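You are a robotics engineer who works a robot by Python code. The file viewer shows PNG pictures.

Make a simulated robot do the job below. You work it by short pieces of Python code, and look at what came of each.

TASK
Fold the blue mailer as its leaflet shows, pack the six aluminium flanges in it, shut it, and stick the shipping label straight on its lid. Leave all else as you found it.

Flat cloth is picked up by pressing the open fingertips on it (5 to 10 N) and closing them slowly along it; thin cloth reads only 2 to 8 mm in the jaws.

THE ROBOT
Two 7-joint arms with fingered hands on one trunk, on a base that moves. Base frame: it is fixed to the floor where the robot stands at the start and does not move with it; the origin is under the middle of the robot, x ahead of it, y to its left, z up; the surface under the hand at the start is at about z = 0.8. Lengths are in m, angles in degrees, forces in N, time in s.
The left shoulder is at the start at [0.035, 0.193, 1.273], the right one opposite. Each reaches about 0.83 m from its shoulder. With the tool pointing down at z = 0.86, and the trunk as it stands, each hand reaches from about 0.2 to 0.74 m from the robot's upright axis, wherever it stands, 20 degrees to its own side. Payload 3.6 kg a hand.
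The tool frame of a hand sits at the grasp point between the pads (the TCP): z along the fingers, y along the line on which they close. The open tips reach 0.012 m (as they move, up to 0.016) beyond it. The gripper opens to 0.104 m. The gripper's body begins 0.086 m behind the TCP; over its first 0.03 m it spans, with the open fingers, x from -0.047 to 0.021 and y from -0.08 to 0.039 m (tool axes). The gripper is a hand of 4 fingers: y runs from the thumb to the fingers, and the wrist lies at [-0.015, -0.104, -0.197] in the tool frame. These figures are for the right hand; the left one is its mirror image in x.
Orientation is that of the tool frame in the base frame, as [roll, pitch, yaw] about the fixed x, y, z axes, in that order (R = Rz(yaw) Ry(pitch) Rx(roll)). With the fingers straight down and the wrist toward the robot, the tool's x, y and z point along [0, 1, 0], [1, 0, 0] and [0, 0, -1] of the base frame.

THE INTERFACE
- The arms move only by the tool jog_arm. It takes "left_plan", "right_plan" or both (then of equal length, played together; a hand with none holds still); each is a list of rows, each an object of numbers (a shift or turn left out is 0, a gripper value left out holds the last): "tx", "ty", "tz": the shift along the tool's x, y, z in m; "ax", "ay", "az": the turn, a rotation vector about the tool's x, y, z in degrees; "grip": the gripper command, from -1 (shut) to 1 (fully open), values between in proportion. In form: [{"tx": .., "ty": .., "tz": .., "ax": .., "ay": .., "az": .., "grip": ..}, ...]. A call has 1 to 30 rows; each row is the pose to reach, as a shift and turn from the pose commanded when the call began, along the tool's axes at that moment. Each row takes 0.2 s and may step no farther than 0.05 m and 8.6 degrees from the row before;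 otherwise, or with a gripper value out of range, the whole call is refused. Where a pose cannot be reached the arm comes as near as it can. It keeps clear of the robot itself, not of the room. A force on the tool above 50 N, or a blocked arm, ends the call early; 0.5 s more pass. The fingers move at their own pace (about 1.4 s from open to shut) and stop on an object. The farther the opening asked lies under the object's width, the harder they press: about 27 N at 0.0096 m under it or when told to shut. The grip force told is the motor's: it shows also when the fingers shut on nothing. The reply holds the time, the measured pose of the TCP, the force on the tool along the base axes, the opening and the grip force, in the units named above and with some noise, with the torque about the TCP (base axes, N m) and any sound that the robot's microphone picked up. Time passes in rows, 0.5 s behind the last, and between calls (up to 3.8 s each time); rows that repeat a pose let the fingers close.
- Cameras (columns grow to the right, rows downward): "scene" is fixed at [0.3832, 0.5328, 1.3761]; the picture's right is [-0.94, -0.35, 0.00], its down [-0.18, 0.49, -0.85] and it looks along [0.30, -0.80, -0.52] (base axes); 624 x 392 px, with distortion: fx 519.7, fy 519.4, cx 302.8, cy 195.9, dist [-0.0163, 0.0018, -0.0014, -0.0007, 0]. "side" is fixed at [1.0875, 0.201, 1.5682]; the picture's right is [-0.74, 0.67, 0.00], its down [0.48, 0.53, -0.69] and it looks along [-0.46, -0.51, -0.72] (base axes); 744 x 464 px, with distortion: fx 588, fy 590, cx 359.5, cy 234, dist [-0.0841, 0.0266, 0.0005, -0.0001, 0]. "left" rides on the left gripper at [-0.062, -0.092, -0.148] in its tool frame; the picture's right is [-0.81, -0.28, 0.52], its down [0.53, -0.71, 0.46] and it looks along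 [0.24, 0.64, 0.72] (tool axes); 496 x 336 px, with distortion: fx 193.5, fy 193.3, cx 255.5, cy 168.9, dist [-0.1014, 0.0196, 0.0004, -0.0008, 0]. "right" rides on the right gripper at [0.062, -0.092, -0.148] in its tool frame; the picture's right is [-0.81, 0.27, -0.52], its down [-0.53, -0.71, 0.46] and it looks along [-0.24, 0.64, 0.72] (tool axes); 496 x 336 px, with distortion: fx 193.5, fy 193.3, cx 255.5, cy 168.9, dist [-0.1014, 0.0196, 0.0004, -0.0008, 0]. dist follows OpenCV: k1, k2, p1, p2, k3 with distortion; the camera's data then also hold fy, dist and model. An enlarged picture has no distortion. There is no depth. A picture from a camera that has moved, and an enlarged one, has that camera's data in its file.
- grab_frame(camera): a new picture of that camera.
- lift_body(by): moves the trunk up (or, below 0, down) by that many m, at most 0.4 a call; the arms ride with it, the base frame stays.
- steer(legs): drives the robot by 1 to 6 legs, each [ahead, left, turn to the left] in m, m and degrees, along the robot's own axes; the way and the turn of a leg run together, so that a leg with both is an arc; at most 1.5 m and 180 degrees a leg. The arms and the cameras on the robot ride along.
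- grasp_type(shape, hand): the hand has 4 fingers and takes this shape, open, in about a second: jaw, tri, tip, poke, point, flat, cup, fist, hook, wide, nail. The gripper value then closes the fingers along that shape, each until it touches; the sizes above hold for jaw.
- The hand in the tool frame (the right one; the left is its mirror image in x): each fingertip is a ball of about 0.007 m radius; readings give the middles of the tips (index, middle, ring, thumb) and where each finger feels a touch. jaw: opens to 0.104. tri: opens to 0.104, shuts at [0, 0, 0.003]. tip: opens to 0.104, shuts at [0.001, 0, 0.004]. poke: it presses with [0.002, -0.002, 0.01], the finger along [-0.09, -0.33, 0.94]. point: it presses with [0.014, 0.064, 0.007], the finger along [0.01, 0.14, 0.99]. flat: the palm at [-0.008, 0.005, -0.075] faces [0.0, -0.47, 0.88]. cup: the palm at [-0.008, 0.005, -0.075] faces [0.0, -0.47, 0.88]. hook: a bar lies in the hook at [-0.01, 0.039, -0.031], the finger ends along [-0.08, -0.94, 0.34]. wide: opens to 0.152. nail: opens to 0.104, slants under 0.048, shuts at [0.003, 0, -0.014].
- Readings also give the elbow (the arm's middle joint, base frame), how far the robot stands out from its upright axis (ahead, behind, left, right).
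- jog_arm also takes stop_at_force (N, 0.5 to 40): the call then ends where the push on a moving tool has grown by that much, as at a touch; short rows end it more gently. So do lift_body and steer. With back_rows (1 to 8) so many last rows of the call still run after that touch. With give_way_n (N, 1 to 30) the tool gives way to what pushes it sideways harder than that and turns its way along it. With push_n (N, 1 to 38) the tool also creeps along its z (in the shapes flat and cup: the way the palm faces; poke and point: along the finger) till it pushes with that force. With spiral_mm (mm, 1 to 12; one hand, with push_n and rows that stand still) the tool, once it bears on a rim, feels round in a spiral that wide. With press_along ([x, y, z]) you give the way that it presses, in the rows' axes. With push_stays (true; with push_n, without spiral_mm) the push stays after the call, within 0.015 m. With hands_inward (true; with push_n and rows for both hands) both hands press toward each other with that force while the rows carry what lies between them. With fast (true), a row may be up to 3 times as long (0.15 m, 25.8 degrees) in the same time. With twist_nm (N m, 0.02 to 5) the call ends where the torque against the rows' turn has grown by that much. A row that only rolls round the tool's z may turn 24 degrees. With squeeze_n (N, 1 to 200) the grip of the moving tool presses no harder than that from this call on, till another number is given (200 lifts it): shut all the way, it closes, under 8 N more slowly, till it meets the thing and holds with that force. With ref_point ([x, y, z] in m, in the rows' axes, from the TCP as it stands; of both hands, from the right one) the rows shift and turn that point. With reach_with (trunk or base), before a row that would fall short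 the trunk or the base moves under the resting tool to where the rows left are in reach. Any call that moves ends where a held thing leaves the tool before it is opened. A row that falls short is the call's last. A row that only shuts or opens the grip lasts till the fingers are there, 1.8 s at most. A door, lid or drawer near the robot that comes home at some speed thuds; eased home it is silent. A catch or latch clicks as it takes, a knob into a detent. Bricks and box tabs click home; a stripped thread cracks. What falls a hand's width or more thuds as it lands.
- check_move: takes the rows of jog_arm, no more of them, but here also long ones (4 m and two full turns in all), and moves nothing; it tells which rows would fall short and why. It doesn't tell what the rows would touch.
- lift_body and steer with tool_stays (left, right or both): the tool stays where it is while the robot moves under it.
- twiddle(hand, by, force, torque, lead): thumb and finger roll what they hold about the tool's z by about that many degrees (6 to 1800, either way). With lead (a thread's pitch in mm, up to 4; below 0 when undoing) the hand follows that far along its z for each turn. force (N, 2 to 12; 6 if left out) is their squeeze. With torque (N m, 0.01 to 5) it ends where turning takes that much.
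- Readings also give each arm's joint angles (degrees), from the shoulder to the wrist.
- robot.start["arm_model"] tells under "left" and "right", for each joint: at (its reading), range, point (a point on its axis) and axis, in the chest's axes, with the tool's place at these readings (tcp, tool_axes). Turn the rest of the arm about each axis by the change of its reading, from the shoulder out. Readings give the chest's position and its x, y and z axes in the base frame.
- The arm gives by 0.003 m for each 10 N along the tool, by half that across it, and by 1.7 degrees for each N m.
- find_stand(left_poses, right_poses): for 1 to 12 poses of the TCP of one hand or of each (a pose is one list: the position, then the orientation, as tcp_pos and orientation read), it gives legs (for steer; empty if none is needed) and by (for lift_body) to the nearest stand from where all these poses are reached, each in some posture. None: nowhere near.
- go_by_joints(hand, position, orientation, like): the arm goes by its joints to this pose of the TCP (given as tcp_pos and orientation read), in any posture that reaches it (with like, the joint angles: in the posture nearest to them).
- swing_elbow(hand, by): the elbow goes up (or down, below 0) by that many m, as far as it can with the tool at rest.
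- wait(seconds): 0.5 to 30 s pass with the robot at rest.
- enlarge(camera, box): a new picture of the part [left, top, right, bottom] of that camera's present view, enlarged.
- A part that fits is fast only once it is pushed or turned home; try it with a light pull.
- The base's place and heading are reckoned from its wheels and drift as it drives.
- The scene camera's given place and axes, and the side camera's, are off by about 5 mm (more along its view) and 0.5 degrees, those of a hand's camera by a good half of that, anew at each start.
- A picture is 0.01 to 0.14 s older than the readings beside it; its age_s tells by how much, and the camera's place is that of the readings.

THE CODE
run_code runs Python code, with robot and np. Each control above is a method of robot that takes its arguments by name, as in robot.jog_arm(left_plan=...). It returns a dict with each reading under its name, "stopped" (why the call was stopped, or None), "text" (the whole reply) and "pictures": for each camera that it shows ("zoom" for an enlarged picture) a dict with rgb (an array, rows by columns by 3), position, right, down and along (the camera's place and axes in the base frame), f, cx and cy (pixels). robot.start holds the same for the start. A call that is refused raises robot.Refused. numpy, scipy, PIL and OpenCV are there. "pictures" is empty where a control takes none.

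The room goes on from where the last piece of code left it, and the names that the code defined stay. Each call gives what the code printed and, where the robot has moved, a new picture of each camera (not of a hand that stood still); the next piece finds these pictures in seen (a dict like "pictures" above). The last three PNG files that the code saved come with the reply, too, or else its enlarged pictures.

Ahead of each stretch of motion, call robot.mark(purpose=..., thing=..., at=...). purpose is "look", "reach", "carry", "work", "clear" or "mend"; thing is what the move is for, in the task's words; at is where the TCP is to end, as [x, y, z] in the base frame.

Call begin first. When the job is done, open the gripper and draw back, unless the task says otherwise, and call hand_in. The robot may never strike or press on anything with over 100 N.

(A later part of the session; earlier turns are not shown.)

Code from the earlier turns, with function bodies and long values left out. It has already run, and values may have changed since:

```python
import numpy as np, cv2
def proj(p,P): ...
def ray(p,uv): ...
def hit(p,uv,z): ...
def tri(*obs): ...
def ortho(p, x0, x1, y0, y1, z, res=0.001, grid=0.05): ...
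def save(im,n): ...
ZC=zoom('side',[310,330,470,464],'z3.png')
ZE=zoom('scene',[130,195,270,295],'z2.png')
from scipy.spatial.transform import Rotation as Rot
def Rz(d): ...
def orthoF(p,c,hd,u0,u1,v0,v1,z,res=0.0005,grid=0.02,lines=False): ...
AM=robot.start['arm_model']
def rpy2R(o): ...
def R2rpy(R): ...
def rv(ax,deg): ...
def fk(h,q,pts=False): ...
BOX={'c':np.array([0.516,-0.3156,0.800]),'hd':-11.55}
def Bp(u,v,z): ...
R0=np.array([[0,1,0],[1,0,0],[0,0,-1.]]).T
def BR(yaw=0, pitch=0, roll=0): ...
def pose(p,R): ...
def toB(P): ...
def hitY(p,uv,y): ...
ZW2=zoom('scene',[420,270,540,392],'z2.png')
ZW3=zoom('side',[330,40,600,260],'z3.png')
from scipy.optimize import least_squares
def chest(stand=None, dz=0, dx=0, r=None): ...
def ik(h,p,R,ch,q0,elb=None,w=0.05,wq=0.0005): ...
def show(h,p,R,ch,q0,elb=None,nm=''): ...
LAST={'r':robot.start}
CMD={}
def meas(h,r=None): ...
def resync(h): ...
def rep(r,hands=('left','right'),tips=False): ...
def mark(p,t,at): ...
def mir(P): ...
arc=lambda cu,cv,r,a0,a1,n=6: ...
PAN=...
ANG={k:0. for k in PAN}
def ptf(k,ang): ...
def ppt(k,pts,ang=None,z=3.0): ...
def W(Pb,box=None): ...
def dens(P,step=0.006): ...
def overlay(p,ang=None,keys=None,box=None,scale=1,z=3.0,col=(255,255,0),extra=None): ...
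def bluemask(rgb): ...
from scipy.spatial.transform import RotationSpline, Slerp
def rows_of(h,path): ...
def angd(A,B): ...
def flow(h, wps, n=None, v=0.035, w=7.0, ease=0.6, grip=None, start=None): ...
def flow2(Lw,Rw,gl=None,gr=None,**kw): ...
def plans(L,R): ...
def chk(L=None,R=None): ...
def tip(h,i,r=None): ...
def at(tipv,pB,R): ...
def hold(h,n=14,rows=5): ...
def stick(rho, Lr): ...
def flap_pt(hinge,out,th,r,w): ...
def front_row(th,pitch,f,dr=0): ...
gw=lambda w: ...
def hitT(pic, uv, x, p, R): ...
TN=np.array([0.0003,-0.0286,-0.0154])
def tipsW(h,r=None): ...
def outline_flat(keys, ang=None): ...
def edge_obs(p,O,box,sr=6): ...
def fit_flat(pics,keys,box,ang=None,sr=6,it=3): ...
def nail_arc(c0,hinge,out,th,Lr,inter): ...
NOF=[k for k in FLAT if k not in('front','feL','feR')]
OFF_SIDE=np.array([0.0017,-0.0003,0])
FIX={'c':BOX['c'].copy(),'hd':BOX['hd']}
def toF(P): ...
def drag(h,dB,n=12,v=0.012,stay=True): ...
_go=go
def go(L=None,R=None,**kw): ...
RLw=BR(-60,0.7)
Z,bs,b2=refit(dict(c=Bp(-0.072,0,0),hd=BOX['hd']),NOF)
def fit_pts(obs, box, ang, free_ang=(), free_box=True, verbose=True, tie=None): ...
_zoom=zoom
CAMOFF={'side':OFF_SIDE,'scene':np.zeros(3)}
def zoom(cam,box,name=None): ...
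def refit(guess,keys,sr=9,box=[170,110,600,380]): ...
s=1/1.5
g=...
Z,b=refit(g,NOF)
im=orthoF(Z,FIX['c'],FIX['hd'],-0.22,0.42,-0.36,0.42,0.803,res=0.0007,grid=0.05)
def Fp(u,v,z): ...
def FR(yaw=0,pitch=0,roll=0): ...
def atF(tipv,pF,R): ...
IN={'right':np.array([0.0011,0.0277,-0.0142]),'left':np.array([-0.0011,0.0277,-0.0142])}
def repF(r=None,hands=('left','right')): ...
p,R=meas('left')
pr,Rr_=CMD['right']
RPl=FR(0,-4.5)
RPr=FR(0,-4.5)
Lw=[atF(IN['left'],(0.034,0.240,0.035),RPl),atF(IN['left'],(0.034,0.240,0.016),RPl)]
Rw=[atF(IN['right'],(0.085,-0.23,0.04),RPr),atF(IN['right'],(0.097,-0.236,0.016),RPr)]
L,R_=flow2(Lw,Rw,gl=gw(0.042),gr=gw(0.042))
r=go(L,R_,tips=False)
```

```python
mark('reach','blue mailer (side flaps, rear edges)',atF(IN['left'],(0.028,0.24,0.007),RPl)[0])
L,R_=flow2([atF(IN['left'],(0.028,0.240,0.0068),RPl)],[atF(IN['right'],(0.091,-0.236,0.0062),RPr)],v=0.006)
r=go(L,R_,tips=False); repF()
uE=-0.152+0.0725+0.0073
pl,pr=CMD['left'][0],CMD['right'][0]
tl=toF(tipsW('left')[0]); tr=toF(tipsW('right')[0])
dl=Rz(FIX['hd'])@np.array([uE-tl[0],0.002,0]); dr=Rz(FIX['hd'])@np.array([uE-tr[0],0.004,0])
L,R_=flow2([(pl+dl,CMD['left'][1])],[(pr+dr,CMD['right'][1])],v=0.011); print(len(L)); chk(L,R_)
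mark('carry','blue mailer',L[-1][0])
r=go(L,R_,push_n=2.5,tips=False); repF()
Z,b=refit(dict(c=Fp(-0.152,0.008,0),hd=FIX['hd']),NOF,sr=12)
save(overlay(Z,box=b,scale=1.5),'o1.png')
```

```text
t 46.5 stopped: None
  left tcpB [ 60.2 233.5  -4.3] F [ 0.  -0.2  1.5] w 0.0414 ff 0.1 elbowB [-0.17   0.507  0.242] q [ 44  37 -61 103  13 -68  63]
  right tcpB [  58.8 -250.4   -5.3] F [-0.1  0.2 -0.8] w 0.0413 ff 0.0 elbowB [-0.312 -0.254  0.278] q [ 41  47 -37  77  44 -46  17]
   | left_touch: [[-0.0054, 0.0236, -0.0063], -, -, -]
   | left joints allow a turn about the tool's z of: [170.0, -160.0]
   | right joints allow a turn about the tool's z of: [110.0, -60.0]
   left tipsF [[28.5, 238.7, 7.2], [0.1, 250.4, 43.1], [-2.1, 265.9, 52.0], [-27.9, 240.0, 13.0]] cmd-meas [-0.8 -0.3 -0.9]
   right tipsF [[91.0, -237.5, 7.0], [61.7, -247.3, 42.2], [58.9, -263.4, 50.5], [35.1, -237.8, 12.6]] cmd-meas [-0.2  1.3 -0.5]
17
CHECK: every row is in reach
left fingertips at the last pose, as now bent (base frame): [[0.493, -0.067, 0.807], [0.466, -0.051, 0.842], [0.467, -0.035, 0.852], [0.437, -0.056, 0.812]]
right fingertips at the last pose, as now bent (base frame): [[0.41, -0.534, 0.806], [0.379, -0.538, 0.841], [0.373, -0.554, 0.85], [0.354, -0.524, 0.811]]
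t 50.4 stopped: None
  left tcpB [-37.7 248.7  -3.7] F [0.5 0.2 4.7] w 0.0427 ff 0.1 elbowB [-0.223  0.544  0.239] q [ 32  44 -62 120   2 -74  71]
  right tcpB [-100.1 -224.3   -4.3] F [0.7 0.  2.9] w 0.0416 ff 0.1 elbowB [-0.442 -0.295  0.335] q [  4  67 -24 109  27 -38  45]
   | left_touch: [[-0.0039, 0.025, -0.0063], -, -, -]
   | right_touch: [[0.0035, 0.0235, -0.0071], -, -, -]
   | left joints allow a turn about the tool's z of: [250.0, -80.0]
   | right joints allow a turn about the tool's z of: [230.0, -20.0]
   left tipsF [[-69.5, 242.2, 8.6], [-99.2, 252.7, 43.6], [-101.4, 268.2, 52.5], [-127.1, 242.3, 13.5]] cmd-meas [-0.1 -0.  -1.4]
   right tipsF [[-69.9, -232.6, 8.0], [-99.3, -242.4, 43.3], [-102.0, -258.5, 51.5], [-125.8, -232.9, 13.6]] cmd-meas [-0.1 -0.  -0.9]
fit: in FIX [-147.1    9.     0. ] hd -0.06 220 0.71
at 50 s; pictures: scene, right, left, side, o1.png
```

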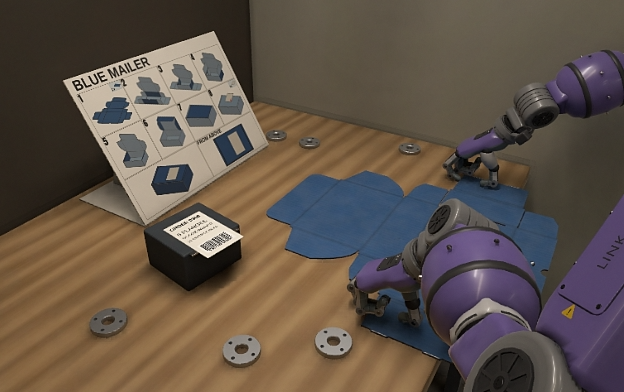

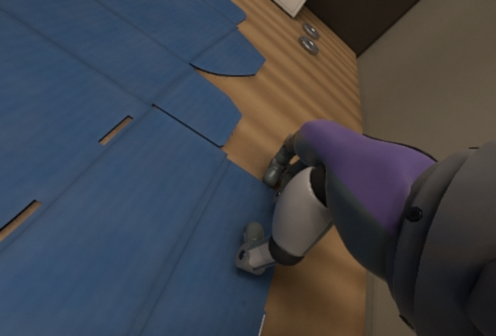

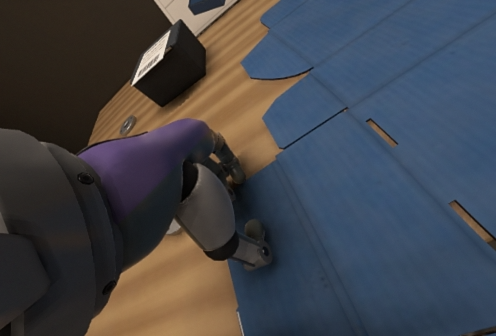

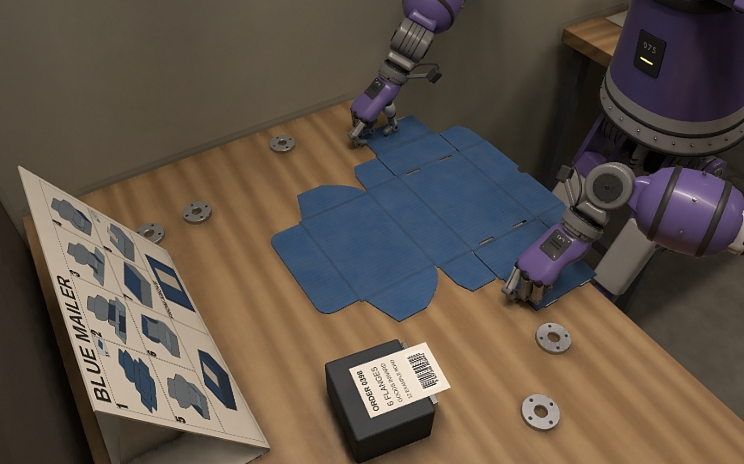

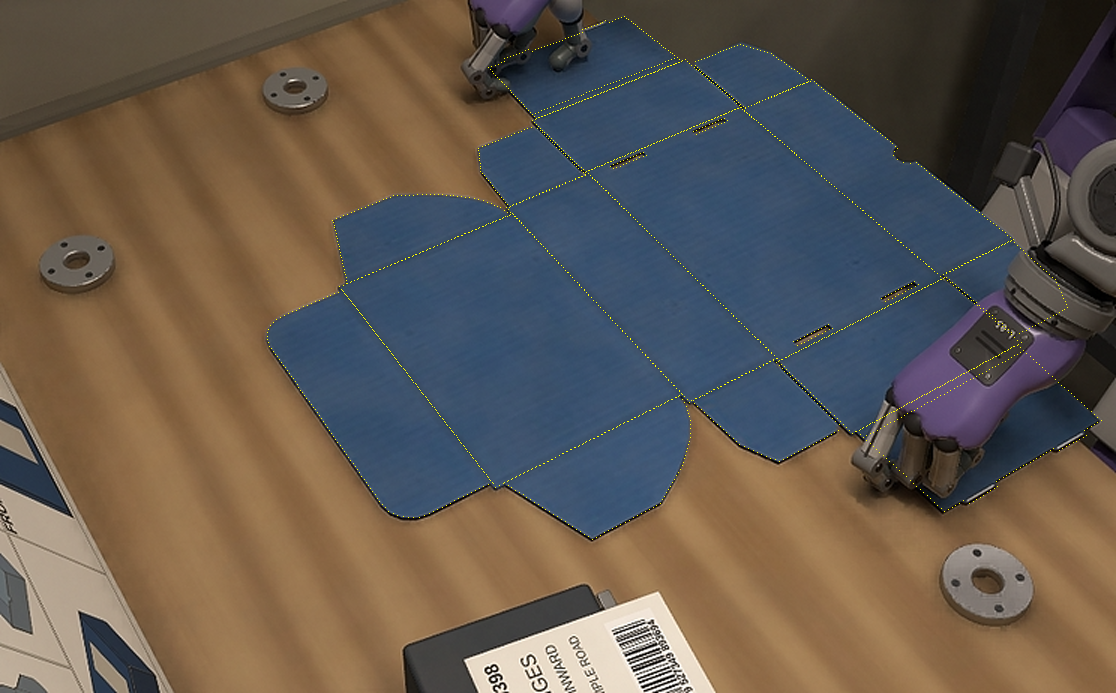

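```python
d=Rz(FIX['hd'])@np.array([-0.009,0,0])
L,R_=flow2([(CMD['left'][0]+d,CMD['left'][1])],[(CMD['right'][0]+d,CMD['right'][1])],v=0.006)
mark('carry','blue mailer',L[-1][0])
r=go(L,R_,tips=False); repF(); print('elbow R',toF(r['right_elbow']),r['stands out'], toF([*r['robot x, y, heading'][:2],0.8]))
Z,b=refit(dict(c=Fp(-0.155,0.009,0),hd=FIX['hd']),NOF); BOX.update(b)
def line2d(p,uv):
    o=toF(p['position']); d=ray(p,uv)@Rz(FIX['hd']); return o[1:],d[1:]
def cross2(a,b):
    s=np.linalg.solve(np.c_[a[1],-b[1]],b[0]-a[0]); return a[0]+a[1]*s[0]
for u1 in [(277,284),(440,348)]:
    for u2 in [(460,354),(503,333)]:
        print('skirting top (v,z)',cross2(line2d(ZW2,u1),line2d(ZW3,u2)))
# room corner, a vertical line, seen by the scene and the right camera
def lineH(p,uv):
    o=toF(p['position']); d=ray(p,uv)@Rz(FIX['hd']); return o[:2],d[:2]
VC=zoom('right',[300,0,496,130],'o1.png'); VS=zoom('scene',[200,0,330,120],'o2.png')
```

```text
t 51.2 stopped: None
  left tcpB [-48.3 248.6  -4.6] F [ 1.6 -0.2  3.2] w 0.0422 ff 0.1 elbowB [-0.228  0.548  0.241] q [ 30  44 -63 121   1 -75  72]
  right tcpB [-110.9 -222.4   -4.4] F [ 1.1 -0.1  0.3] w 0.0427 ff 0.1 elbowB [-0.448 -0.3    0.34 ] q [  0  68 -23 111  26 -38  47]
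   | left_touch: [[-0.0055, 0.0239, -0.007], -, -, -]
   | right_touch: [[0.0024, 0.0242, -0.0089], -, -, -]
   | left joints allow a turn about the tool's z of: [260.0, -80.0]
   | right joints allow a turn about the tool's z of: [240.0, -20.0]
   left tipsF [[-81.2, 240.7, 7.0], [-109.7, 251.2, 42.7], [-111.9, 266.7, 51.6], [-137.6, 240.8, 12.6]] cmd-meas [ 1.4  1.4 -0.5]
   right tipsF [[-80.0, -232.2, 7.3], [-110.1, -242.0, 43.1], [-112.9, -258.1, 51.4], [-136.7, -232.5, 13.5]] cmd-meas [ 1.8 -0.5 -0.8]
elbow R [-0.4337 -0.3545  0.3397] [0.416, 0.26, 0.465, 0.552] [-0.4454  0.1227  0.    ]
fit: in FIX [-156.2    8.8    0. ] hd 0.1 215 0.72
skirting top (v,z) [-0.4016 -0.6912]
skirting top (v,z) [-0.4027 -0.6924]
skirting top (v,z) [-0.3959 -0.6829]
skirting top (v,z) [-0.397  -0.6841]
at 51 s; pictures: scene, right, left, side, o1.png, o2.png
```

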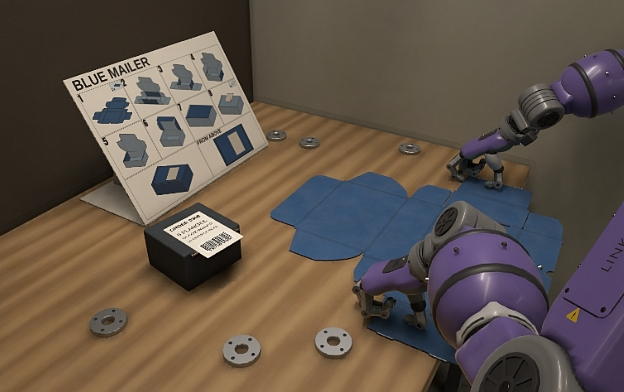

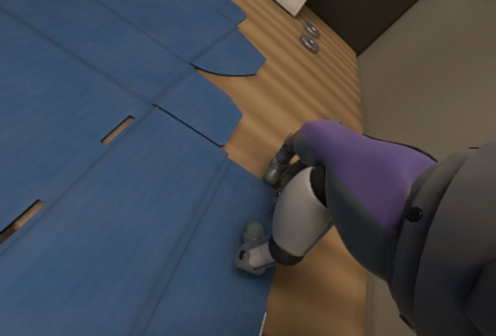

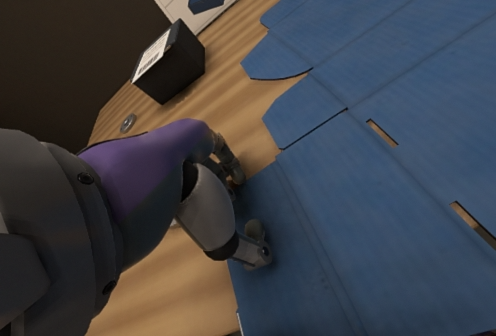

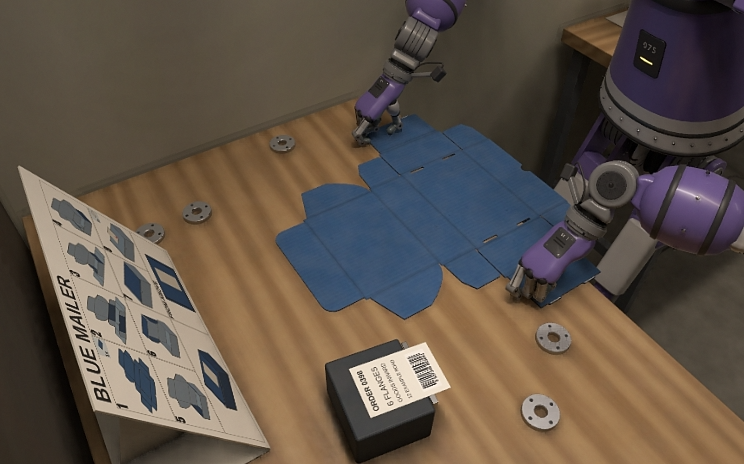

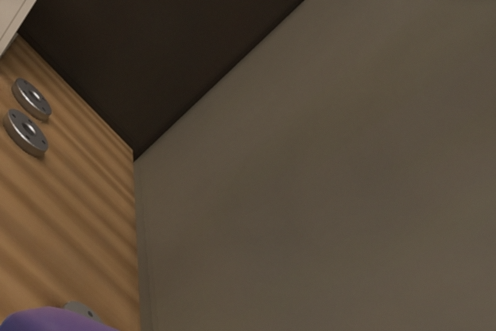

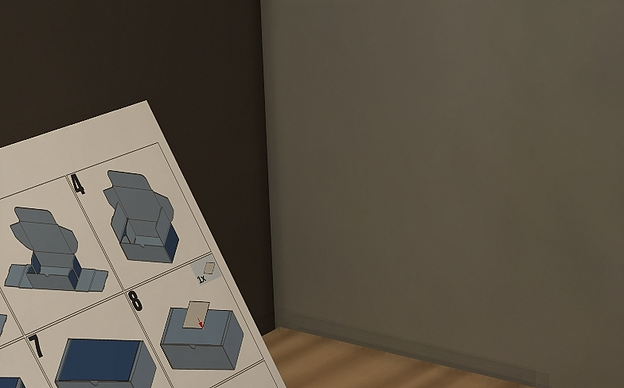

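```python
LOG=[]
mark('clear','blue mailer',CMD['right'][0])
r=robot.swing_elbow(hand='right',by=-0.12); rep(r,['right']); print('elbow R',toF(r['right_elbow']),r['stands out'])
def simq(h,q,path,ch,Wt=np.ones(7),sub=3,k0=0.0,qn=None):
    cp,cR=ch; q=np.array(q,float); rng=np.array(AM[h]['range']); out=[]
    for w in path:
        pc=cR.T@(w[0]-cp); Rc=cR.T@w[1]
        a0,b0=fk(h,q); sl=Slerp([0,1],Rot.from_matrix([b0,Rc]))
        for s in list(np.arange(1,sub+1)/sub)+[1]:
            a,b,P,Ax=fk(h,q,True); pt=a0+(pc-a0)*s; Rt=sl(s).as_matrix()
            J=np.vstack([np.cross(Ax,a-P).T,Ax.T]); e=np.r_[pt-a,Rot.from_matrix(Rt@b.T).as_rotvec()]
            Jw=J*Wt; Ji=(Wt[:,None]*Jw.T)@np.linalg.inv(Jw@Jw.T+1e-5*np.eye(6)); dq=Ji@e
            if k0: dq+=(np.eye(7)-Ji@J)@(k0*np.radians(qn-q))
            q=np.clip(q+np.degrees(dq),rng[:,0],rng[:,1])
        a,b,P,Ax=fk(h,q,True); out.append((q.copy(),P@cR.T+cp,np.linalg.norm(a-pc)))
    return out
ch=chest(r=r)
def test(h,qa,qb):
    pa,Ra=fk(h,qa); pb,Rb=fk(h,qb); A=(ch[1]@pa+ch[0],ch[1]@Ra); B=(ch[1]@pb+ch[0],ch[1]@Rb)
    o=simq(h,qa,flow(h,[B],start=A,v=0.015),ch); print(h,o[-1][0].round(0),qb)
test('right',[41,47,-37,77,44,-46,17],[4,67,-24,109,27,-38,45])
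test('left',[44,37,-61,103,13,-68,63],[32,44,-62,120,2,-74,71])
test('left',[71,35,-57,120,34,-98,63],[62,27,-77,88,40,-36,16])
test('right',[-4,24,-16,143,-6,-74,30],[-8,23,-17,129,-10,-59,32])
test('right',[-28,24,-13,118,-24,-6,33],[42,47,-37,77,44,-47,17])
```

```text
t 52.8 stopped: None
  right tcpB [  47.9 -243.4   -4.8] F [ 1.2 -0.1  1.3] w 0.0417 ff 0.1 elbowB [-0.334 -0.245  0.219] q [ -6  32  10 110  33 -58   2]
   | left_touch: [[-0.0054, 0.0237, -0.0064], -, -, -]
   | right_touch: [[0.0036, 0.0241, -0.0075], -, -, -]
elbow R [-0.4895 -0.2366  0.219 ] [0.416, 0.26, 0.465, 0.435]
right [  4.  67. -25. 109.  27. -38.  45.] [4, 67, -24, 109, 27, -38, 45]
left [ 33.  44. -63. 120.   2. -74.  72.] [32, 44, -62, 120, 2, -74, 71]
left [ 63.  27. -78.  88.  40. -36.  17.] [62, 27, -77, 88, 40, -36, 16]
right [ -8.  23. -17. 129. -10. -59.  32.] [-8, 23, -17, 129, -10, -59, 32]
right [ 42.  47. -36.  77.  44. -47.  17.] [42, 47, -37, 77, 44, -47, 17]
at 53 s; pictures: scene, side
```

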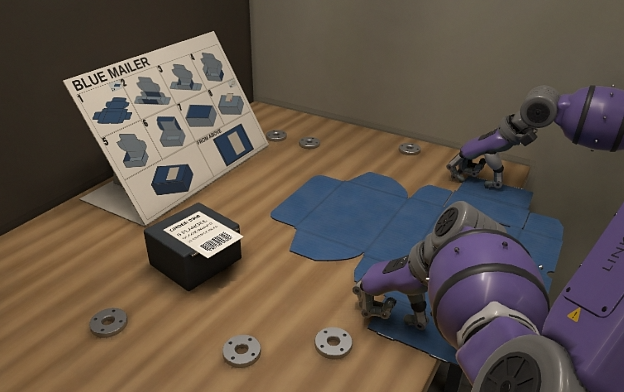

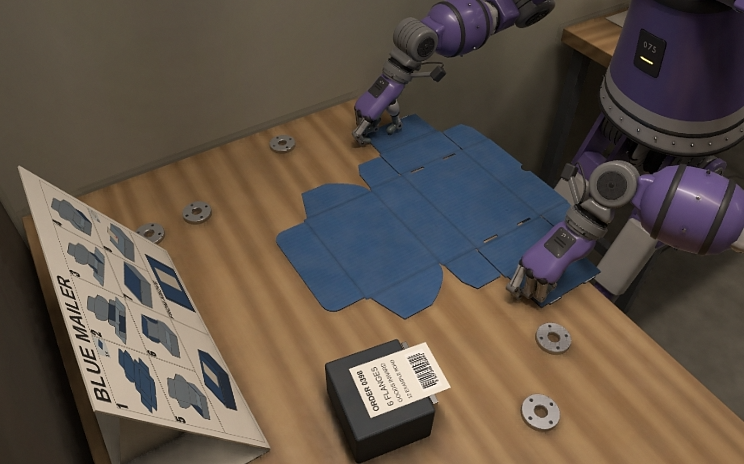

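```python
def two_link(a,c,l1,l2,side):
    a=np.array(a,float);c=np.array(c,float); d=c-a; L=np.linalg.norm(d); L2=min(L,l1+l2-1e-3)
    x=(l1*l1-l2*l2+L2*L2)/(2*L2); hgt=np.sqrt(max(l1*l1-x*x,0)); e=d/L; n=np.cross([1,0,0],e); n/=np.linalg.norm(n); 
    if n@np.array(side)<0: n=-n
    return a+e*x+n*hgt
MCP=[(6,28,-78),(-11,29,-80),(-29,26,-83)]
def finger(i,tipp,slant):  # slant: distal direction from +z toward -y, degrees
    t=np.array(tipp,float); s=np.radians(slant); dip=t-23*np.array([0,-np.sin(s),np.cos(s)])
    pip=two_link(MCP[i],dip,46,26,(0,1,0.3)); return [(np.array(MCP[i],float),10),(pip,9),(dip,8.3),(t,7.3)]
def thumbm(tipp,slant,mcp=None):
    t=np.array(tipp,float); s=np.radians(slant); ip=t-23*np.array([0,np.sin(s),np.cos(s)]); cmc=np.array([0,-42,-88.])
    m=two_link(cmc,ip,34,31,(0,1,0)); return [(cmc,13),(m,10.5),(ip,9),(t,7.3)]
CURL=[finger(1,(-9,-4,-47),135),finger(2,(-25,-7,-55),135)]
def hand_chains(shape,w=0.042):
    y=w*500+7.3
    if shape=='nail': return [finger(0,(1,y-0.6,-14.2),68)]+CURL+[thumbm((0,-y,-15.4),68)]
    if shape=='tip': return [finger(0,(1,y-0.6,3.5),5+(59-y)*0.35)]+CURL+[thumbm((0,-y,2),-19+(59-y)*0.7)]
    if shape=='jaw':
        sl=5+(59-y)*0.35
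        return [finger(0,(6,y,3),sl),finger(1,(-11,y,4),sl),finger(2,(-28,y,0),sl),thumbm((0,-y,2),-19+(59-y)*0.7)]
    if shape=='poke': return [finger(0,(2,-1,3.3),19)]+CURL+[thumbm((6,-4,-42),60)]
def hand_spheres(h,shape,w=0.042):
    S=[];N=[]
    def cap(a,ra,b,rb,nm):
        a=np.array(a,float);b=np.array(b,float); n=max(2,int(np.linalg.norm(b-a)/5))
        for s in np.linspace(0,1,n): S.append(np.r_[a+(b-a)*s,ra+(rb-ra)*s]); N.append(nm)
    for ch_,nm in zip(hand_chains(shape,w),('index','middle','ring','thumb')):
        for k,((a,ra),(b,rb)) in enumerate(zip(ch_,ch_[1:])): cap(a,ra,b,rb,nm+str(k))
    for x in (8,-11,-31): cap((x,20,-84),13,(x*0.6-6,-30,-115),19,'palm')
    cap((-2,-30,-105),20,(-2,-42,-92),16,'palm')
    cap((-15,-40,-120),24,(-15,-65,-145),36,'flange'); cap((-15,-65,-145),36,(-15,-104,-197),46,'wrist')
    cap((0,-75,-150),6,(62,-92,-150),6,'cam'); cap((64,-98,-156),17,(66,-104,-162),17,'cam')
    S=np.array(S)/1000
    if h=='left': S[:,0]*=-1
    return S,np.array(N)
def arm_spheres(P):
    S=[];N=[]; wr,el,sh=P[5],P[3],P[1]
    for s,rad in [(0.12,.04),(0.25,.058),(0.38,.068),(0.5,.06),(0.65,.04),(0.8,.045),(1,.062)]:
        S.append(np.r_[wr+(P[4]-wr)*s*1.45 if s<0.7 else P[4]+(el-P[4])*(s-0.69)/0.31,rad]); N.append('forearm' if s<1 else 'elbow')
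    for s in (0.25,0.5,0.75): S.append(np.r_[el+(sh-el)*s,0.055]); N.append('upper')
    return np.array(S),np.array(N)
def body(h,p,R,shape,w=0.042,P=None):
    S,N=hand_spheres(h,shape,w); S=np.c_[S[:,:3]@R.T+p,S[:,3]]
    if P is not None:
        S2,N2=arm_spheres(P); S=np.vstack([S,S2]); N=np.r_[N,N2]
    return S,N
def armP(h,r=None):
    r=r or LAST['r']; cp,cR=chest(r=r); return fk(h,r[h+'_joint angles'],True)[2]@cR.T+cp
def draw_body(im,pic,S,scale=1,col=(0,255,0),step=1):
    for s in S[::step]:
        z=(s[:3]-pic['position'])@pic['along']
        if z<0.03: continue
        u,v=proj(pic,s[:3])[0]*scale; cv2.circle(im,(int(u),int(v)),int(s[3]*pic['f']/z*scale),col,1)
    return im
V1=zoom('scene',[330,200,520,345]); V2=zoom('side',[480,130,700,320]); V3=zoom('scene',[430,60,624,200])
for V_,h,n in ((V1,'left','o1.png'),(V2,'left','o2.png'),(V3,'right','o3.png')):
    S,N=body(h,*meas(h),'nail',P=armP(h)); im=cv2.resize(V_['rgb'],None,fx=1.6,fy=1.6); save(draw_body(im,V_,S,1.6,step=2),n)
```

```text
at 53 s; pictures: o1.png, o2.png, o3.png
```

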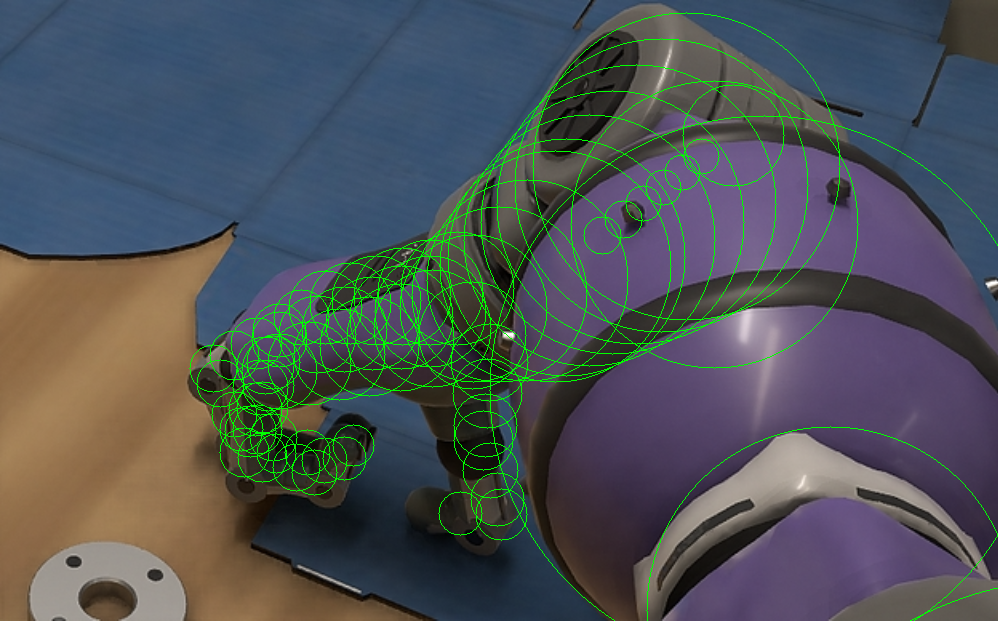

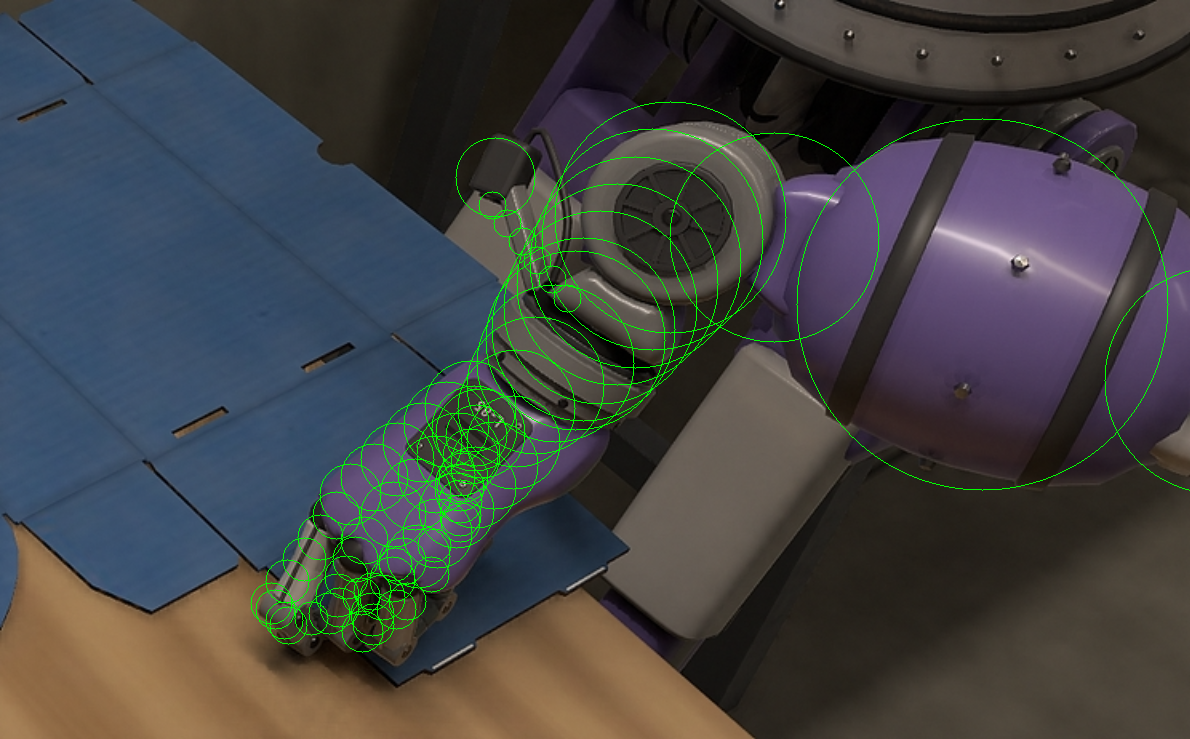

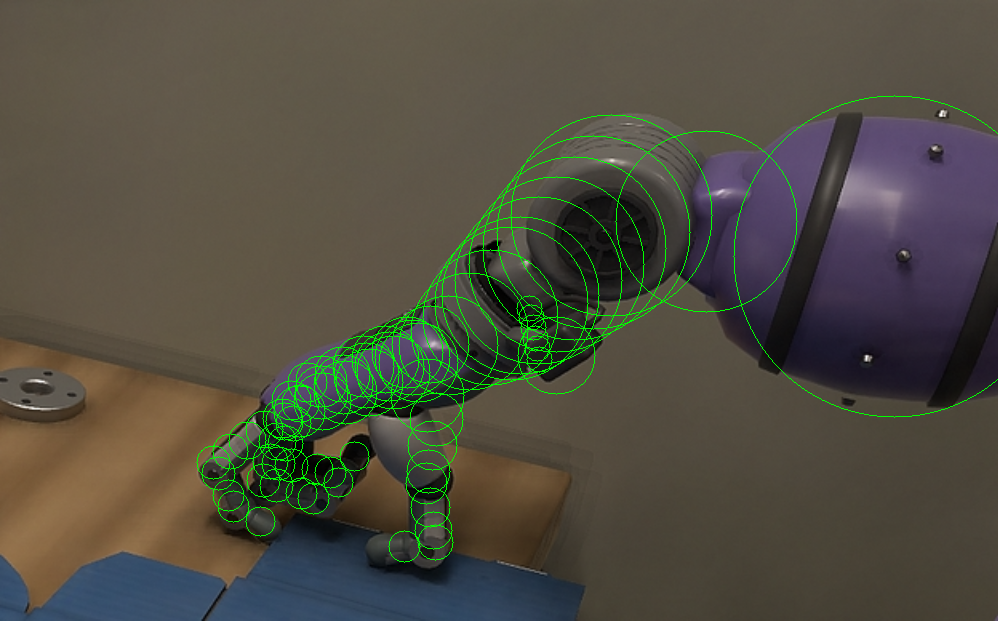

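```python
CURL=[[(np.array(a,float),b) for a,b in c] for c in ([((-11,29,-80),10),((-10,38,-31),9),((-10,12,-29),8.3),((-9,-4,-47),7.3)],[((-29,26,-83),10),((-27,32,-35),9),((-26,6,-35),8.3),((-25,-7,-55),7.3)])]
_thumbm=thumbm
def thumbm(tipp,slant,mcp=None):
    c=_thumbm(tipp,slant); mid=(c[0][0]+c[1][0])/2+np.array([0,5,0]); return [c[0],(mid,15)]+c[1:]
from matplotlib.path import Path as MPath
```

```text
Traceback (most recent call last):
  File "code41", line 6, in <module>
    from matplotlib.path import Path as MPath
ModuleNotFoundError: No module named 'matplotlib'
at 53 s; pictures: none, as the robot has not moved
```

```python
def poly_dist(Q,Pm):
    # 2D distance to polygon (0 inside)
    a=Pm; b=np.roll(Pm,-1,0); ab=b-a
    t=np.clip(((Q[:,None]-a)*ab).sum(2)/np.maximum((ab*ab).sum(1),1e-12),0,1); d=np.linalg.norm(Q[:,None]-(a+t[...,None]*ab),axis=2).min(1)
    y=Q[:,1][:,None]; cr=((a[:,1]>y)!=(b[:,1]>y))&(Q[:,0][:,None]<ab[:,0]*(y-a[:,1])/np.where(ab[:,1]==0,1e-12,ab[:,1])+a[:,0])
    return np.where(cr.sum(1)%2==1,0,d)
def clear_box(S,N,ang,box=None,keys=None):
    box=box or BOX; Q=(S[:,:3]-box['c'])@Rz(box['hd']); out={}
    for k in (keys or PAN):
        R,t=ptf(k,ang); q=(Q-t)@R; d2=poly_dist(q[:,:2],np.array(PAN[k][3])/1000); dz=np.maximum(np.abs(q[:,2]-0.0015)-0.0015,0)
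        d=np.hypot(d2,dz)-S[:,3]
        for g in set(N[d<0.03]): out[(k,g)]=d[N==g].min()*1000
    return out
OBST={'disp':[(281,228),(303,342),(196,360),(140,345),(135,240)]}
def clear_room(S,N,r=None):
    Q=toF(S[:,:3]); out={}; rad=S[:,3]
    def add(k,d):
        for g in set(N[d<0.03]): out[(k,g)]=d[N==g].min()*1000
    add('wall',Q[:,1]+0.405-rad)
    add('table',np.hypot(np.maximum(-0.199-Q[:,0],0),np.maximum(Q[:,2],0)+np.maximum(-0.09-Q[:,2],0))-rad)
    add('disp',np.hypot(poly_dist(Q[:,:2],np.array(OBST['disp'])/1000),np.maximum(Q[:,2]-0.083,0))-rad)
    add('bench',Q[:,0]+0.81-rad+np.maximum(Q[:,2]-0.25,0))
    for nm,(u,v) in FLG.items(): add(nm,np.hypot(np.maximum(np.hypot(Q[:,0]-u,Q[:,1]-v)-0.028,0),np.maximum(Q[:,2]-0.011,0))-rad)
    return out
FLG={'L1':(-0.058,0.340),'R1':(0.083,-0.322),'R2':(0.315,-0.218),'R3':(0.41,-0.205),'L2':(0.05,0.42),'L3':(0.26,0.48)}
def fmt(d,lim=12,n=7): return ' '.join('%s/%s:%.0f'%(k[0],k[1],v) for k,v in sorted(d.items(),key=lambda x:x[1])[:n] if v<lim)
def simpath(h,path,shape,w=0.042,angs=None,q0=None,other=None,ch=None,every=1,lim=12,box=None,show=True):
    ch=ch or chest(r=LAST['r']); o=simq(h,LAST['r'][h+'_joint angles'] if q0 is None else q0,path,ch)
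    for i,(x,(q,P,err)) in enumerate(zip(path,o)):
        if not show or (i%every and i!=len(path)-1): continue
        ww=w[i] if np.ndim(w) else w
        S,N=body(h,x[0],x[1],shape,ww,P); a=ANG if angs is None else (angs[i] if isinstance(angs,list) else angs)
        d=clear_box(S,N,a,box); d.update(clear_room(S,N))
        if other is not None:
            S2,N2=other[i] if isinstance(other,list) else other; D=np.linalg.norm(S[:,None,:3]-S2[None,:,:3],axis=2)-S[:,None,3]-S2[None,:,3]; j=np.unravel_index(D.argmin(),D.shape); d[('other_'+N2[j[1]],N[j[0]])]=D.min()*1000
        print(i,q.round(0).astype(int),'e%.0f'%(err*1000),'elb',(toF(P[3])*1000).round(0).astype(int),fmt(d,lim))
    return o
def Rv(deg): return rv(Rz(BOX['hd'])@np.array([0,-1.,0]),deg)   # top toward the robot
def hookR(th,phi,r_=168,v=-158,pitch=-22,yaw=-90):
    c,_,_=flap_pt((77,v),(1,0),th,r_,-8.8); return at(IN['right'],c,Rv(phi)@BR(yaw,pitch))
pre=at(IN['right'],(0.245,-0.198,0.014),Rv(12)@BR(-90,-22))
p,R=CMD['right']
PR0=flow('right',[(p+np.array([0,0,0.035]),R),at(IN['right'],(0.2,-0.215,0.05),Rv(8)@BR(-65,-15)),pre])
o=simpath('right',PR0,'nail',every=3)
ths=[7,12,20,30,40,50,60,70,80,90,100,110,120,130]
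PR1=flow('right',[hookR(7,12)],start=pre)+[hookR(t,12+(t-7)*0.6) for t in ths[1:]]
A=[dict(ANG,back=7)]*(len(PR1)-len(ths)+1)+[dict(ANG,back=t) for t in ths[1:]]
RH=BR(-90,0,30); Lh=at((IN['left']+TN)/2,(-0.012,0.06,0.0115),RH)
oL=simq('left',LAST['r']['left_joint angles'],flow('left',[Lh]),chest(r=LAST['r'])); other=body('left',*Lh,'nail',P=oL[-1][1])
o=simpath('right',PR1,'nail',angs=A,q0=o[-1][0],other=other)
print(oL[-1][0].round(0),toF(oL[-1][1][3]))
for t in (100,110,120,130): print(t,fmt(clear_box(*other,dict(ANG,back=t)),20))
```

```text
0 [ -6  34  11 113  34 -60   3] e0 elb [-488 -243  224] 
3 [ -3  29  13 117  26 -69  15] e0 elb [-478 -224  210] 
6 [ 10  20   9 113   9 -81  33] e0 elb [-417 -176  179] 
9 [ 26   9   5 100  -8 -89  51] e0 elb [-334 -123  175] 
12 [ 36   3   8  86 -15 -89  67] e0 elb [-282  -89  190] 
15 [ 42   0  11  75 -17 -85  79] e0 elb [-255  -76  204] table/index1:6 table/index2:6
0 [ 41  -2  10  76 -19 -86  80] e0 elb [-257  -65  203] wingR/middle1:-2 wingR/middle2:0 wingR/index2:1 wingR/ring1:3 wingR/thumb3:5 table/index1:5 table/index2:5
1 [ 41  -4   8  76 -20 -86  82] e0 elb [-258  -54  202] wingR/middle0:-9 wingR/middle1:-9 wingR/ring1:-4 wingR/ring0:-4 wingR/index2:-1 wingR/middle2:-0 wingR/index1:2
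2 [ 38  -4   8  82 -20 -86  81] e0 elb [-269  -52  196] wingR/middle0:-8 wingR/middle1:-8 wingR/ring1:-3 wingR/ring0:-3 wingR/index2:-1 wingR/middle2:0 wingR/index1:2
3 [ 35  -5   8  90 -19 -86  81] e0 elb [-286  -48  188] wingR/middle0:-8 wingR/middle1:-8 wingR/ring1:-2 wingR/ring0:-2 wingR/index2:-1 wingR/middle2:1 wingR/index1:2
4 [ 30  -6   8 101 -18 -86  80] e0 elb [-309  -43  179] wingR/middle0:-7 wingR/middle1:-7 wingR/index2:-1 wingR/ring1:0 wingR/ring0:0 wingR/middle2:2 wingR/index1:2
5 [ 25  -6   9 110 -17 -84  80] e0 elb [-336  -39  171] wingR/middle0:-6 wingR/middle1:-6 wingR/index2:-1 wingR/index1:2 wingR/ring1:2 wingR/ring0:2 wingR/middle2:2
6 [ 19  -7   9 119 -15 -81  80] e0 elb [-366  -35  165] wingR/middle0:-6 wingR/middle1:-6 wingR/index2:-1 wingR/index1:2 wingR/middle2:3 wingR/ring1:4 wingR/ring0:4
7 [ 13  -8   9 127 -13 -76  80] e0 elb [-402  -30  162] wingR/middle0:-5 wingR/middle1:-5 wingR/index2:-1 wingR/index1:2 wingR/middle2:3 lid/thumb3:4 wingR/thumb3:4
8 [  5  -8   9 133 -10 -69  81] e0 elb [-445  -26  164] wingR/middle0:-4 wingR/middle1:-4 wingR/index2:-1 wingR/index1:2 lid/thumb3:4 wingR/thumb3:4 wingR/middle2:4
9 [ -4  -9  10 138  -7 -59  82] e0 elb [-492  -22  173] wingR/middle0:-4 wingR/middle1:-4 wingR/index2:-1 wingR/index1:2 lid/thumb3:3 wingR/thumb3:3 wingR/middle2:4
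10 [-14  -9  10 140  -4 -46  83] e0 elb [-542  -19  191] wingR/middle0:-4 wingR/middle1:-4 wingR/index2:-1 wingR/index1:2 lid/thumb3:2 wingR/thumb3:2 wingR/middle2:4
11 [-23 -10  11 140  -1 -31  84] e0 elb [-586  -17  216] wingR/middle0:-3 wingR/middle1:-3 wingR/index2:-1 lid/thumb3:2 wingR/thumb3:2 wingR/index1:2 wingR/middle2:4
12 [-31  -9  11 137   2 -15  86] e0 elb [-620  -18  242] wingR/middle0:-3 wingR/middle1:-3 wingR/index2:-1 lid/thumb3:1 wingR/thumb3:1 wingR/index1:2 wingR/middle2:4
13 [-36  -8  10 131   4   2  87] e0 elb [-640  -22  261] wingR/middle0:-3 wingR/middle1:-3 wingR/index2:-1 lid/thumb3:-0 wingR/thumb3:0 wingR/index1:2 wingR/middle2:4
14 [-38  -7  10 123   5  17  89] e0 elb [-648  -28  269] wingR/middle0:-3 wingR/middle1:-3 lid/thumb3:-1 wingR/thumb3:-1 wingR/index2:-1 wingR/index1:2 wingR/middle2:3
[ 53.  32. -99. 117.  -5. -48.  12.] [-0.2366  0.4535  0.2462]
100 base/index2:0 base/thumb3:2 base/index1:7 base/thumb2:8 sideL/thumb3:10 sideL/thumb2:10 base/middle2:18
110 base/index2:0 base/thumb3:2 base/index1:7 base/thumb2:8 sideL/thumb3:10 sideL/thumb2:10 base/middle2:18
120 base/index2:0 base/thumb3:2 base/index1:7 base/thumb2:8 sideL/thumb3:10 sideL/thumb2:10 wingL/wrist:14
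130 wingL/wrist:-21 wingL/flange:-14 lid/wrist:-8 lid/flange:-8 lid/palm:-1 base/index2:0 base/thumb3:2
at 53 s; pictures: none, as the robot has not moved
```

```python
MID=np.array([-0.0112,0.0591,0.0037])
def spR(phi,pitch=-72,yaw=-110): return Rv(phi)@BR(yaw,pitch)
print(spR(0).T@Rz(BOX['hd']))
def solve_w(th,R,r_,v,shape='jaw',w=0.104,h='right',tipv=MID,keys=('wingR','lid'),a=None):
    w_=-12
    for k in range(3):
        c,_,_=flap_pt((77,v),(1,0),th,r_,w_); p,_=at(tipv,c,R); S,N=body(h,p,R,shape,w); m=np.array([n[:3] in('ind','mid','rin') and n[-1] in '12' for n in N])
        Q=toB(S[m,:3]); Rm,t=ptf('wingR',dict(ANG,back=th)); q=(Q-t)@Rm
        d2=poly_dist(q[:,:2],np.array(PAN['wingR'][3])/1000); top=q[:,2]+np.sqrt(np.maximum(S[m,3]**2-d2**2,0)); top=top[d2<S[m,3]].max()
        w_-=top*1000
    c,_,_=flap_pt((77,v),(1,0),th,r_,w_); return at(tipv,c,R),w_
pre=at(MID,(0.245,-0.195,0.013),spR(5))
p,R=CMD['right']
PR0=flow('right',[(p+np.array([0,0,0.04]),R),at(MID,(0.22,-0.215,0.06),BR(-65,-40)),pre])
o=simpath('right',PR0,'jaw',0.104,every=3)
ths=[8,12,20,30,40,50,60,70,80,90,100,110,120,130]
X=[solve_w(t,spR(5+(t-8)*0.62),168,-150) for t in ths]; print([round(x[1]) for x in X])
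PR1=[x[0] for x in X]; A=[dict(ANG,back=t) for t in ths]
o=simpath('right',PR1,'jaw',0.104,angs=A,q0=o[-1][0],other=other)
```

```text
[[ 0.9397 -0.342   0.    ]
 [-0.1057 -0.2904 -0.9511]
 [ 0.3253  0.8937 -0.309 ]]
0 [ -6  33  11 113  33 -60   3] e0 elb [-488 -242  224] table/middle2:-3 table/index2:-2 table/ring2:1 inR/thumb3:4 table/thumb3:7
3 [ -1  34  13 117  33 -73  13] e0 elb [-467 -246  221] 
6 [ 17  31   6 111  28 -93  30] e0 elb [-385 -232  208] 
9 [  39   23   -1   92   22 -107   46] e0 elb [-279 -194  221] 
12 [  53   17    1   70   18 -110   60] e0 elb [-215 -167  253] 
15 [  54   16   13   63   23 -105   68] e0 elb [-211 -163  255] 
18 [  53   14   23   58   27 -100   75] e0 elb [-217 -162  249] 
21 [ 51  14  29  56  31 -96  78] e0 elb [-224 -161  242] table/ring2:5 table/middle2:5 table/index2:7 table/ring1:9 table/middle1:9 table/index1:11
[-22, -22, -24, -26, -28, -29, -31, -32, -34, -35, -36, -37, -38, -38]
0 [ 48   8  28  62  29 -95  81] e0 elb [-232 -131  226] table/ring2:-4 table/middle2:-4 table/index2:-2 table/ring1:-1 table/middle1:-0 wingR/ring1:0 table/index1:1
1 [ 46   7  29  67  30 -96  81] e0 elb [-240 -127  220] wingR/ring1:0 wingR/middle1:4 wingR/ring2:5 table/ring2:6 table/middle2:7 wingR/middle2:7 wingR/ring0:8
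2 [ 43   6  30  75  33 -98  80] e0 elb [-254 -119  209] wingR/ring1:-0 wingR/ring2:5 wingR/middle1:5 wingR/ring0:8 wingR/middle2:9 wingR/index1:10 wingR/index2:11
3 [ 39   4  33  85  36 -99  79] e0 elb [-272 -109  197] wingR/ring1:0 wingR/ring2:5 wingR/middle1:6 wingR/ring0:7 wingR/middle2:10 wingR/middle0:11
4 [  35    2   35   94   40 -100   77] e0 elb [-290 -100  187] wingR/ring1:0 wingR/ring2:6 wingR/ring0:7 wingR/middle1:7 wingR/middle2:11 wingR/middle0:12
5 [  32    0   38  102   44 -101   75] e0 elb [-309  -89  179] wingR/ring1:-0 wingR/ring2:6 wingR/ring0:7 wingR/middle1:8 wingR/middle0:12
6 [  28   -2   41  109   49 -101   72] e0 elb [-330  -78  172] wingR/ring1:0 wingR/ring2:6 wingR/ring0:7 wingR/middle1:9
7 [  24   -4   45  115   55 -101   68] e0 elb [-352  -66  166] wingR/ring1:-0 wingR/ring2:6 wingR/ring0:7 wingR/middle1:10
8 [  20   -7   50  119   62 -100   63] e0 elb [-375  -52  163] wingR/ring1:0 wingR/ring2:6 wingR/ring0:7 wingR/middle1:11
9 [  16  -10   54  122   69 -100   57] e0 elb [-399  -38  162] wingR/ring1:0 wingR/ring2:6 wingR/ring0:7 wingR/middle1:11
10 [  12  -13   59  122   77 -100   49] e0 elb [-421  -23  163] wingR/ring1:-0 wingR/ring2:6 wingR/ring0:7
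11 [   9  -15   63  120   85 -100   41] e0 elb [-440  -10  166] wingR/ring1:0 wingR/ring2:6 wingR/ring0:7
12 [   6  -17   67  116   92 -102   32] e0 elb [-455   -1  170] wingR/ring1:-0 wingR/ring2:6 wingR/ring0:7
13 [   4  -18   70  110   99 -105   22] e0 elb [-466    2  172] wingR/ring1:0 wingR/ring2:6 wingR/ring0:7
at 53 s; pictures: none, as the robot has not moved
```

```python
def swing(h,q,dz,ch=None):
    ch=ch or chest(r=LAST['r']); cp,cR=ch; q=np.array(q,float); a0,b0,P,Ax=fk(h,q,True); z0=(cR@P[3])[2]
    for i in range(400):
        a,b,P,Ax=fk(h,q,True); e=z0+dz-(cR@P[3])[2]
        if abs(e)<0.002: break
        J=np.vstack([np.cross(Ax,a-P).T,Ax.T]); n=np.linalg.svd(J)[2][-1]
        g=sum((cR@np.cross(Ax[j],P[3]-P[j]))[2]*n[j] for j in range(3))
        q=q+np.degrees(n*np.sign(g*e)*0.01+np.linalg.pinv(J)@np.r_[a0-a,Rot.from_matrix(b0@b.T).as_rotvec()])
    return q
def brief(h,o,step=3):
    return ' | '.join('%s j6 %d'%((toF(x[1][3])*1000).round(0).astype(int),x[0][5]) for x in o[::step]+[o[-1]])
ch=chest(r=LAST['r'])
for yaw,pitch,k,dz in [(-110,-72,0.62,0.07),(-110,-72,0.45,0.07),(-120,-68,0.45,0.0),(-120,-68,0.45,0.07),(-110,-72,0.45,0.12)]:
    pre=at(MID,(0.245,-0.195,0.013),spR(3,pitch,yaw))
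    PR0=flow('right',[(p+np.array([0,0,0.04]),R),at(MID,(0.22,-0.215,0.06),BR(-65,-40)),pre])
    o0=simq('right',LAST['r']['right_joint angles'],PR0,ch); q1=swing('right',o0[-1][0],dz)
    X=[solve_w(t,spR(3+(t-8)*k,pitch,yaw),168,-150) for t in ths]
    o1=simq('right',q1,[x[0] for x in X],ch)
    print(yaw,pitch,k,dz,[round(x[1]) for x in X][::3],q1.round(0)); print('   ',brief('right',o1))
```

```text
-110 -72 0.62 0.07 [-23, -27, -32, -35, -38] [ 76.  -1.  87.  53. -33. -96.  49.]
    [-146  -61  311] j6 -94 | [-147  -14  319] j6 -104 | [-154   14  319] j6 -115 | [-168  -15  288] j6 -115 | [-356   15  177] j6 -115 | [-400   15  171] j6 -115
-110 -72 0.45 0.07 [-23, -29, -35, -38, -40] [ 76.  -1.  87.  53. -33. -96.  49.]
    [-146  -61  311] j6 -94 | [-144  -19  322] j6 -103 | [-149   13  328] j6 -115 | [-136   -8  342] j6 -115 | [-125 -176  420] j6 -115 | [-157 -238  421] j6 -115
-120 -68 0.45 0.0 [-28, -37, -45, -49, -50] [ 48.  10.  30.  65.  25. -96.  90.]
    [-241 -110  216] j6 -93 | [-267  -95  198] j6 -97 | [-312  -72  177] j6 -102 | [-375  -41  164] j6 -103 | [-453    6  171] j6 -100 | [-473   20  178] j6 -100
-120 -68 0.45 0.07 [-28, -37, -45, -49, -50] [ 70.  -7.  78.  65. -25. -95.  60.]
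    [-163  -29  290] j6 -92 | [-166    5  296] j6 -100 | [-173   21  294] j6 -114 | [-191   21  273] j6 -115 | [-338   25  184] j6 -115 | [-386   27  176] j6 -115
-110 -72 0.45 0.12 [-23, -29, -35, -38, -40] [ 88.   2. 113.  53. -60. -85.  40.]
    [-119  -73  367] j6 -83 | [-110  -37  404] j6 -90 | [-109  -13  432] j6 -104 | [-104  -43  435] j6 -115 | [-130 -197  445] j6 -115 | [-159 -243  425] j6 -115
at 53 s; pictures: none, as the robot has not moved
```

```python
for yaw,pitch,k,dz in [(-105,-72,0.62,0.04),(-105,-72,0.62,0.08),(-105,-72,0.75,0.06),(-95,-72,0.75,0.06),(-115,-72,0.75,0.06)]:
    pre=at(MID,(0.245,-0.195,0.013),spR(3,pitch,yaw))
    PR0=flow('right',[(p+np.array([0,0,0.04]),R),at(MID,(0.22,-0.215,0.06),BR(-65,-40)),pre])
    q1=swing('right',LAST['r']['right_joint angles'],dz)
    o0=simq('right',q1,PR0,ch)
    X=[solve_w(t,spR(3+(t-8)*k,pitch,yaw),168,-150) for t in ths]
    o1=simq('right',o0[-1][0],[x[0] for x in X],ch)
    print(yaw,pitch,k,dz,[round(x[1]) for x in X][::3],o0[-1][0].round(0),o1[-1][0].round(0),max(x[2] for x in o0+o1).round(3)); print('   ',brief('right',o0,5)); print('   ',brief('right',o1))
```

```text
-105 -72 0.62 0.04 [-21, -24, -28, -32, -34] [ 54.  21.  14.  47.  43. -93.  79.] [ -7. -12.  59. 113. 103. -93.  19.] 0.0
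    [-481 -292  265] j6 -52 | [-416 -287  250] j6 -80 | [-250 -214  250] j6 -105 | [-214 -192  267] j6 -101 | [-219 -193  262] j6 -93 | [-219 -193  262] j6 -93
    [-228 -168  242] j6 -92 | [-282 -162  205] j6 -95 | [-358 -142  174] j6 -93 | [-447  -95  163] j6 -89 | [-512  -35  177] j6 -90 | [-521  -24  182] j6 -93
-105 -72 0.62 0.08 [-21, -24, -28, -32, -34] [ 53.  26.   3.  47.  54. -89.  82.] [-15.  -7.  50. 113. 109. -84.  16.] 0.0
    [-460 -331  309] j6 -45 | [-408 -324  293] j6 -72 | [-251 -239  268] j6 -101 | [-220 -212  275] j6 -97 | [-227 -210  266] j6 -89 | [-227 -210  266] j6 -89
    [-236 -190  246] j6 -88 | [-296 -197  214] j6 -88 | [-385 -189  186] j6 -83 | [-486 -140  177] j6 -76 | [-552  -66  192] j6 -79 | [-558  -50  195] j6 -83
-105 -72 0.75 0.06 [-21, -23, -26, -29, -31] [ 53.  24.   8.  47.  49. -91.  81.] [ -7.  -9.  54.  99. 115. -94.  -1.] 0.0
    [-472 -313  286] j6 -48 | [-413 -307  271] j6 -76 | [-251 -227  259] j6 -103 | [-217 -203  271] j6 -99 | [-223 -202  264] j6 -91 | [-223 -202  264] j6 -91
    [-233 -179  244] j6 -90 | [-299 -178  204] j6 -89 | [-392 -154  173] j6 -83 | [-482  -96  169] j6 -77 | [-521  -43  180] j6 -87 | [-520  -40  180] j6 -94
-95 -72 0.75 0.06 [-18, -20, -22, -24, -26] [ 63.  25.   3.  31.  49. -91.  68.] [ -9.  -8.  54. 103. 112. -92.  -7.] 0.0
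    [-472 -313  286] j6 -48 | [-412 -307  271] j6 -77 | [-251 -227  259] j6 -103 | [-206 -202  282] j6 -98 | [-191 -205  301] j6 -91
    [-206 -184  270] j6 -92 | [-281 -190  217] j6 -93 | [-380 -174  180] j6 -88 | [-481 -114  171] j6 -80 | [-530  -50  183] j6 -86 | [-531  -43  184] j6 -92
-115 -72 0.75 0.06 [-24, -27, -31, -34, -37] [ 46.  22.  13.  59.  48. -89.  92.] [ -5. -10.  53.  95. 119. -95.   4.] 0.0
    [-472 -313  287] j6 -48 | [-413 -307  271] j6 -76 | [-250 -227  259] j6 -103 | [-225 -202  262] j6 -99 | [-245 -194  242] j6 -90 | [-248 -193  239] j6 -89
    [-256 -169  223] j6 -87 | [-316 -162  191] j6 -85 | [-403 -134  167] j6 -78 | [-484  -78  168] j6 -74 | [-513  -36  178] j6 -87 | [-511  -36  177] j6 -94
at 53 s; pictures: none, as the robot has not moved
```

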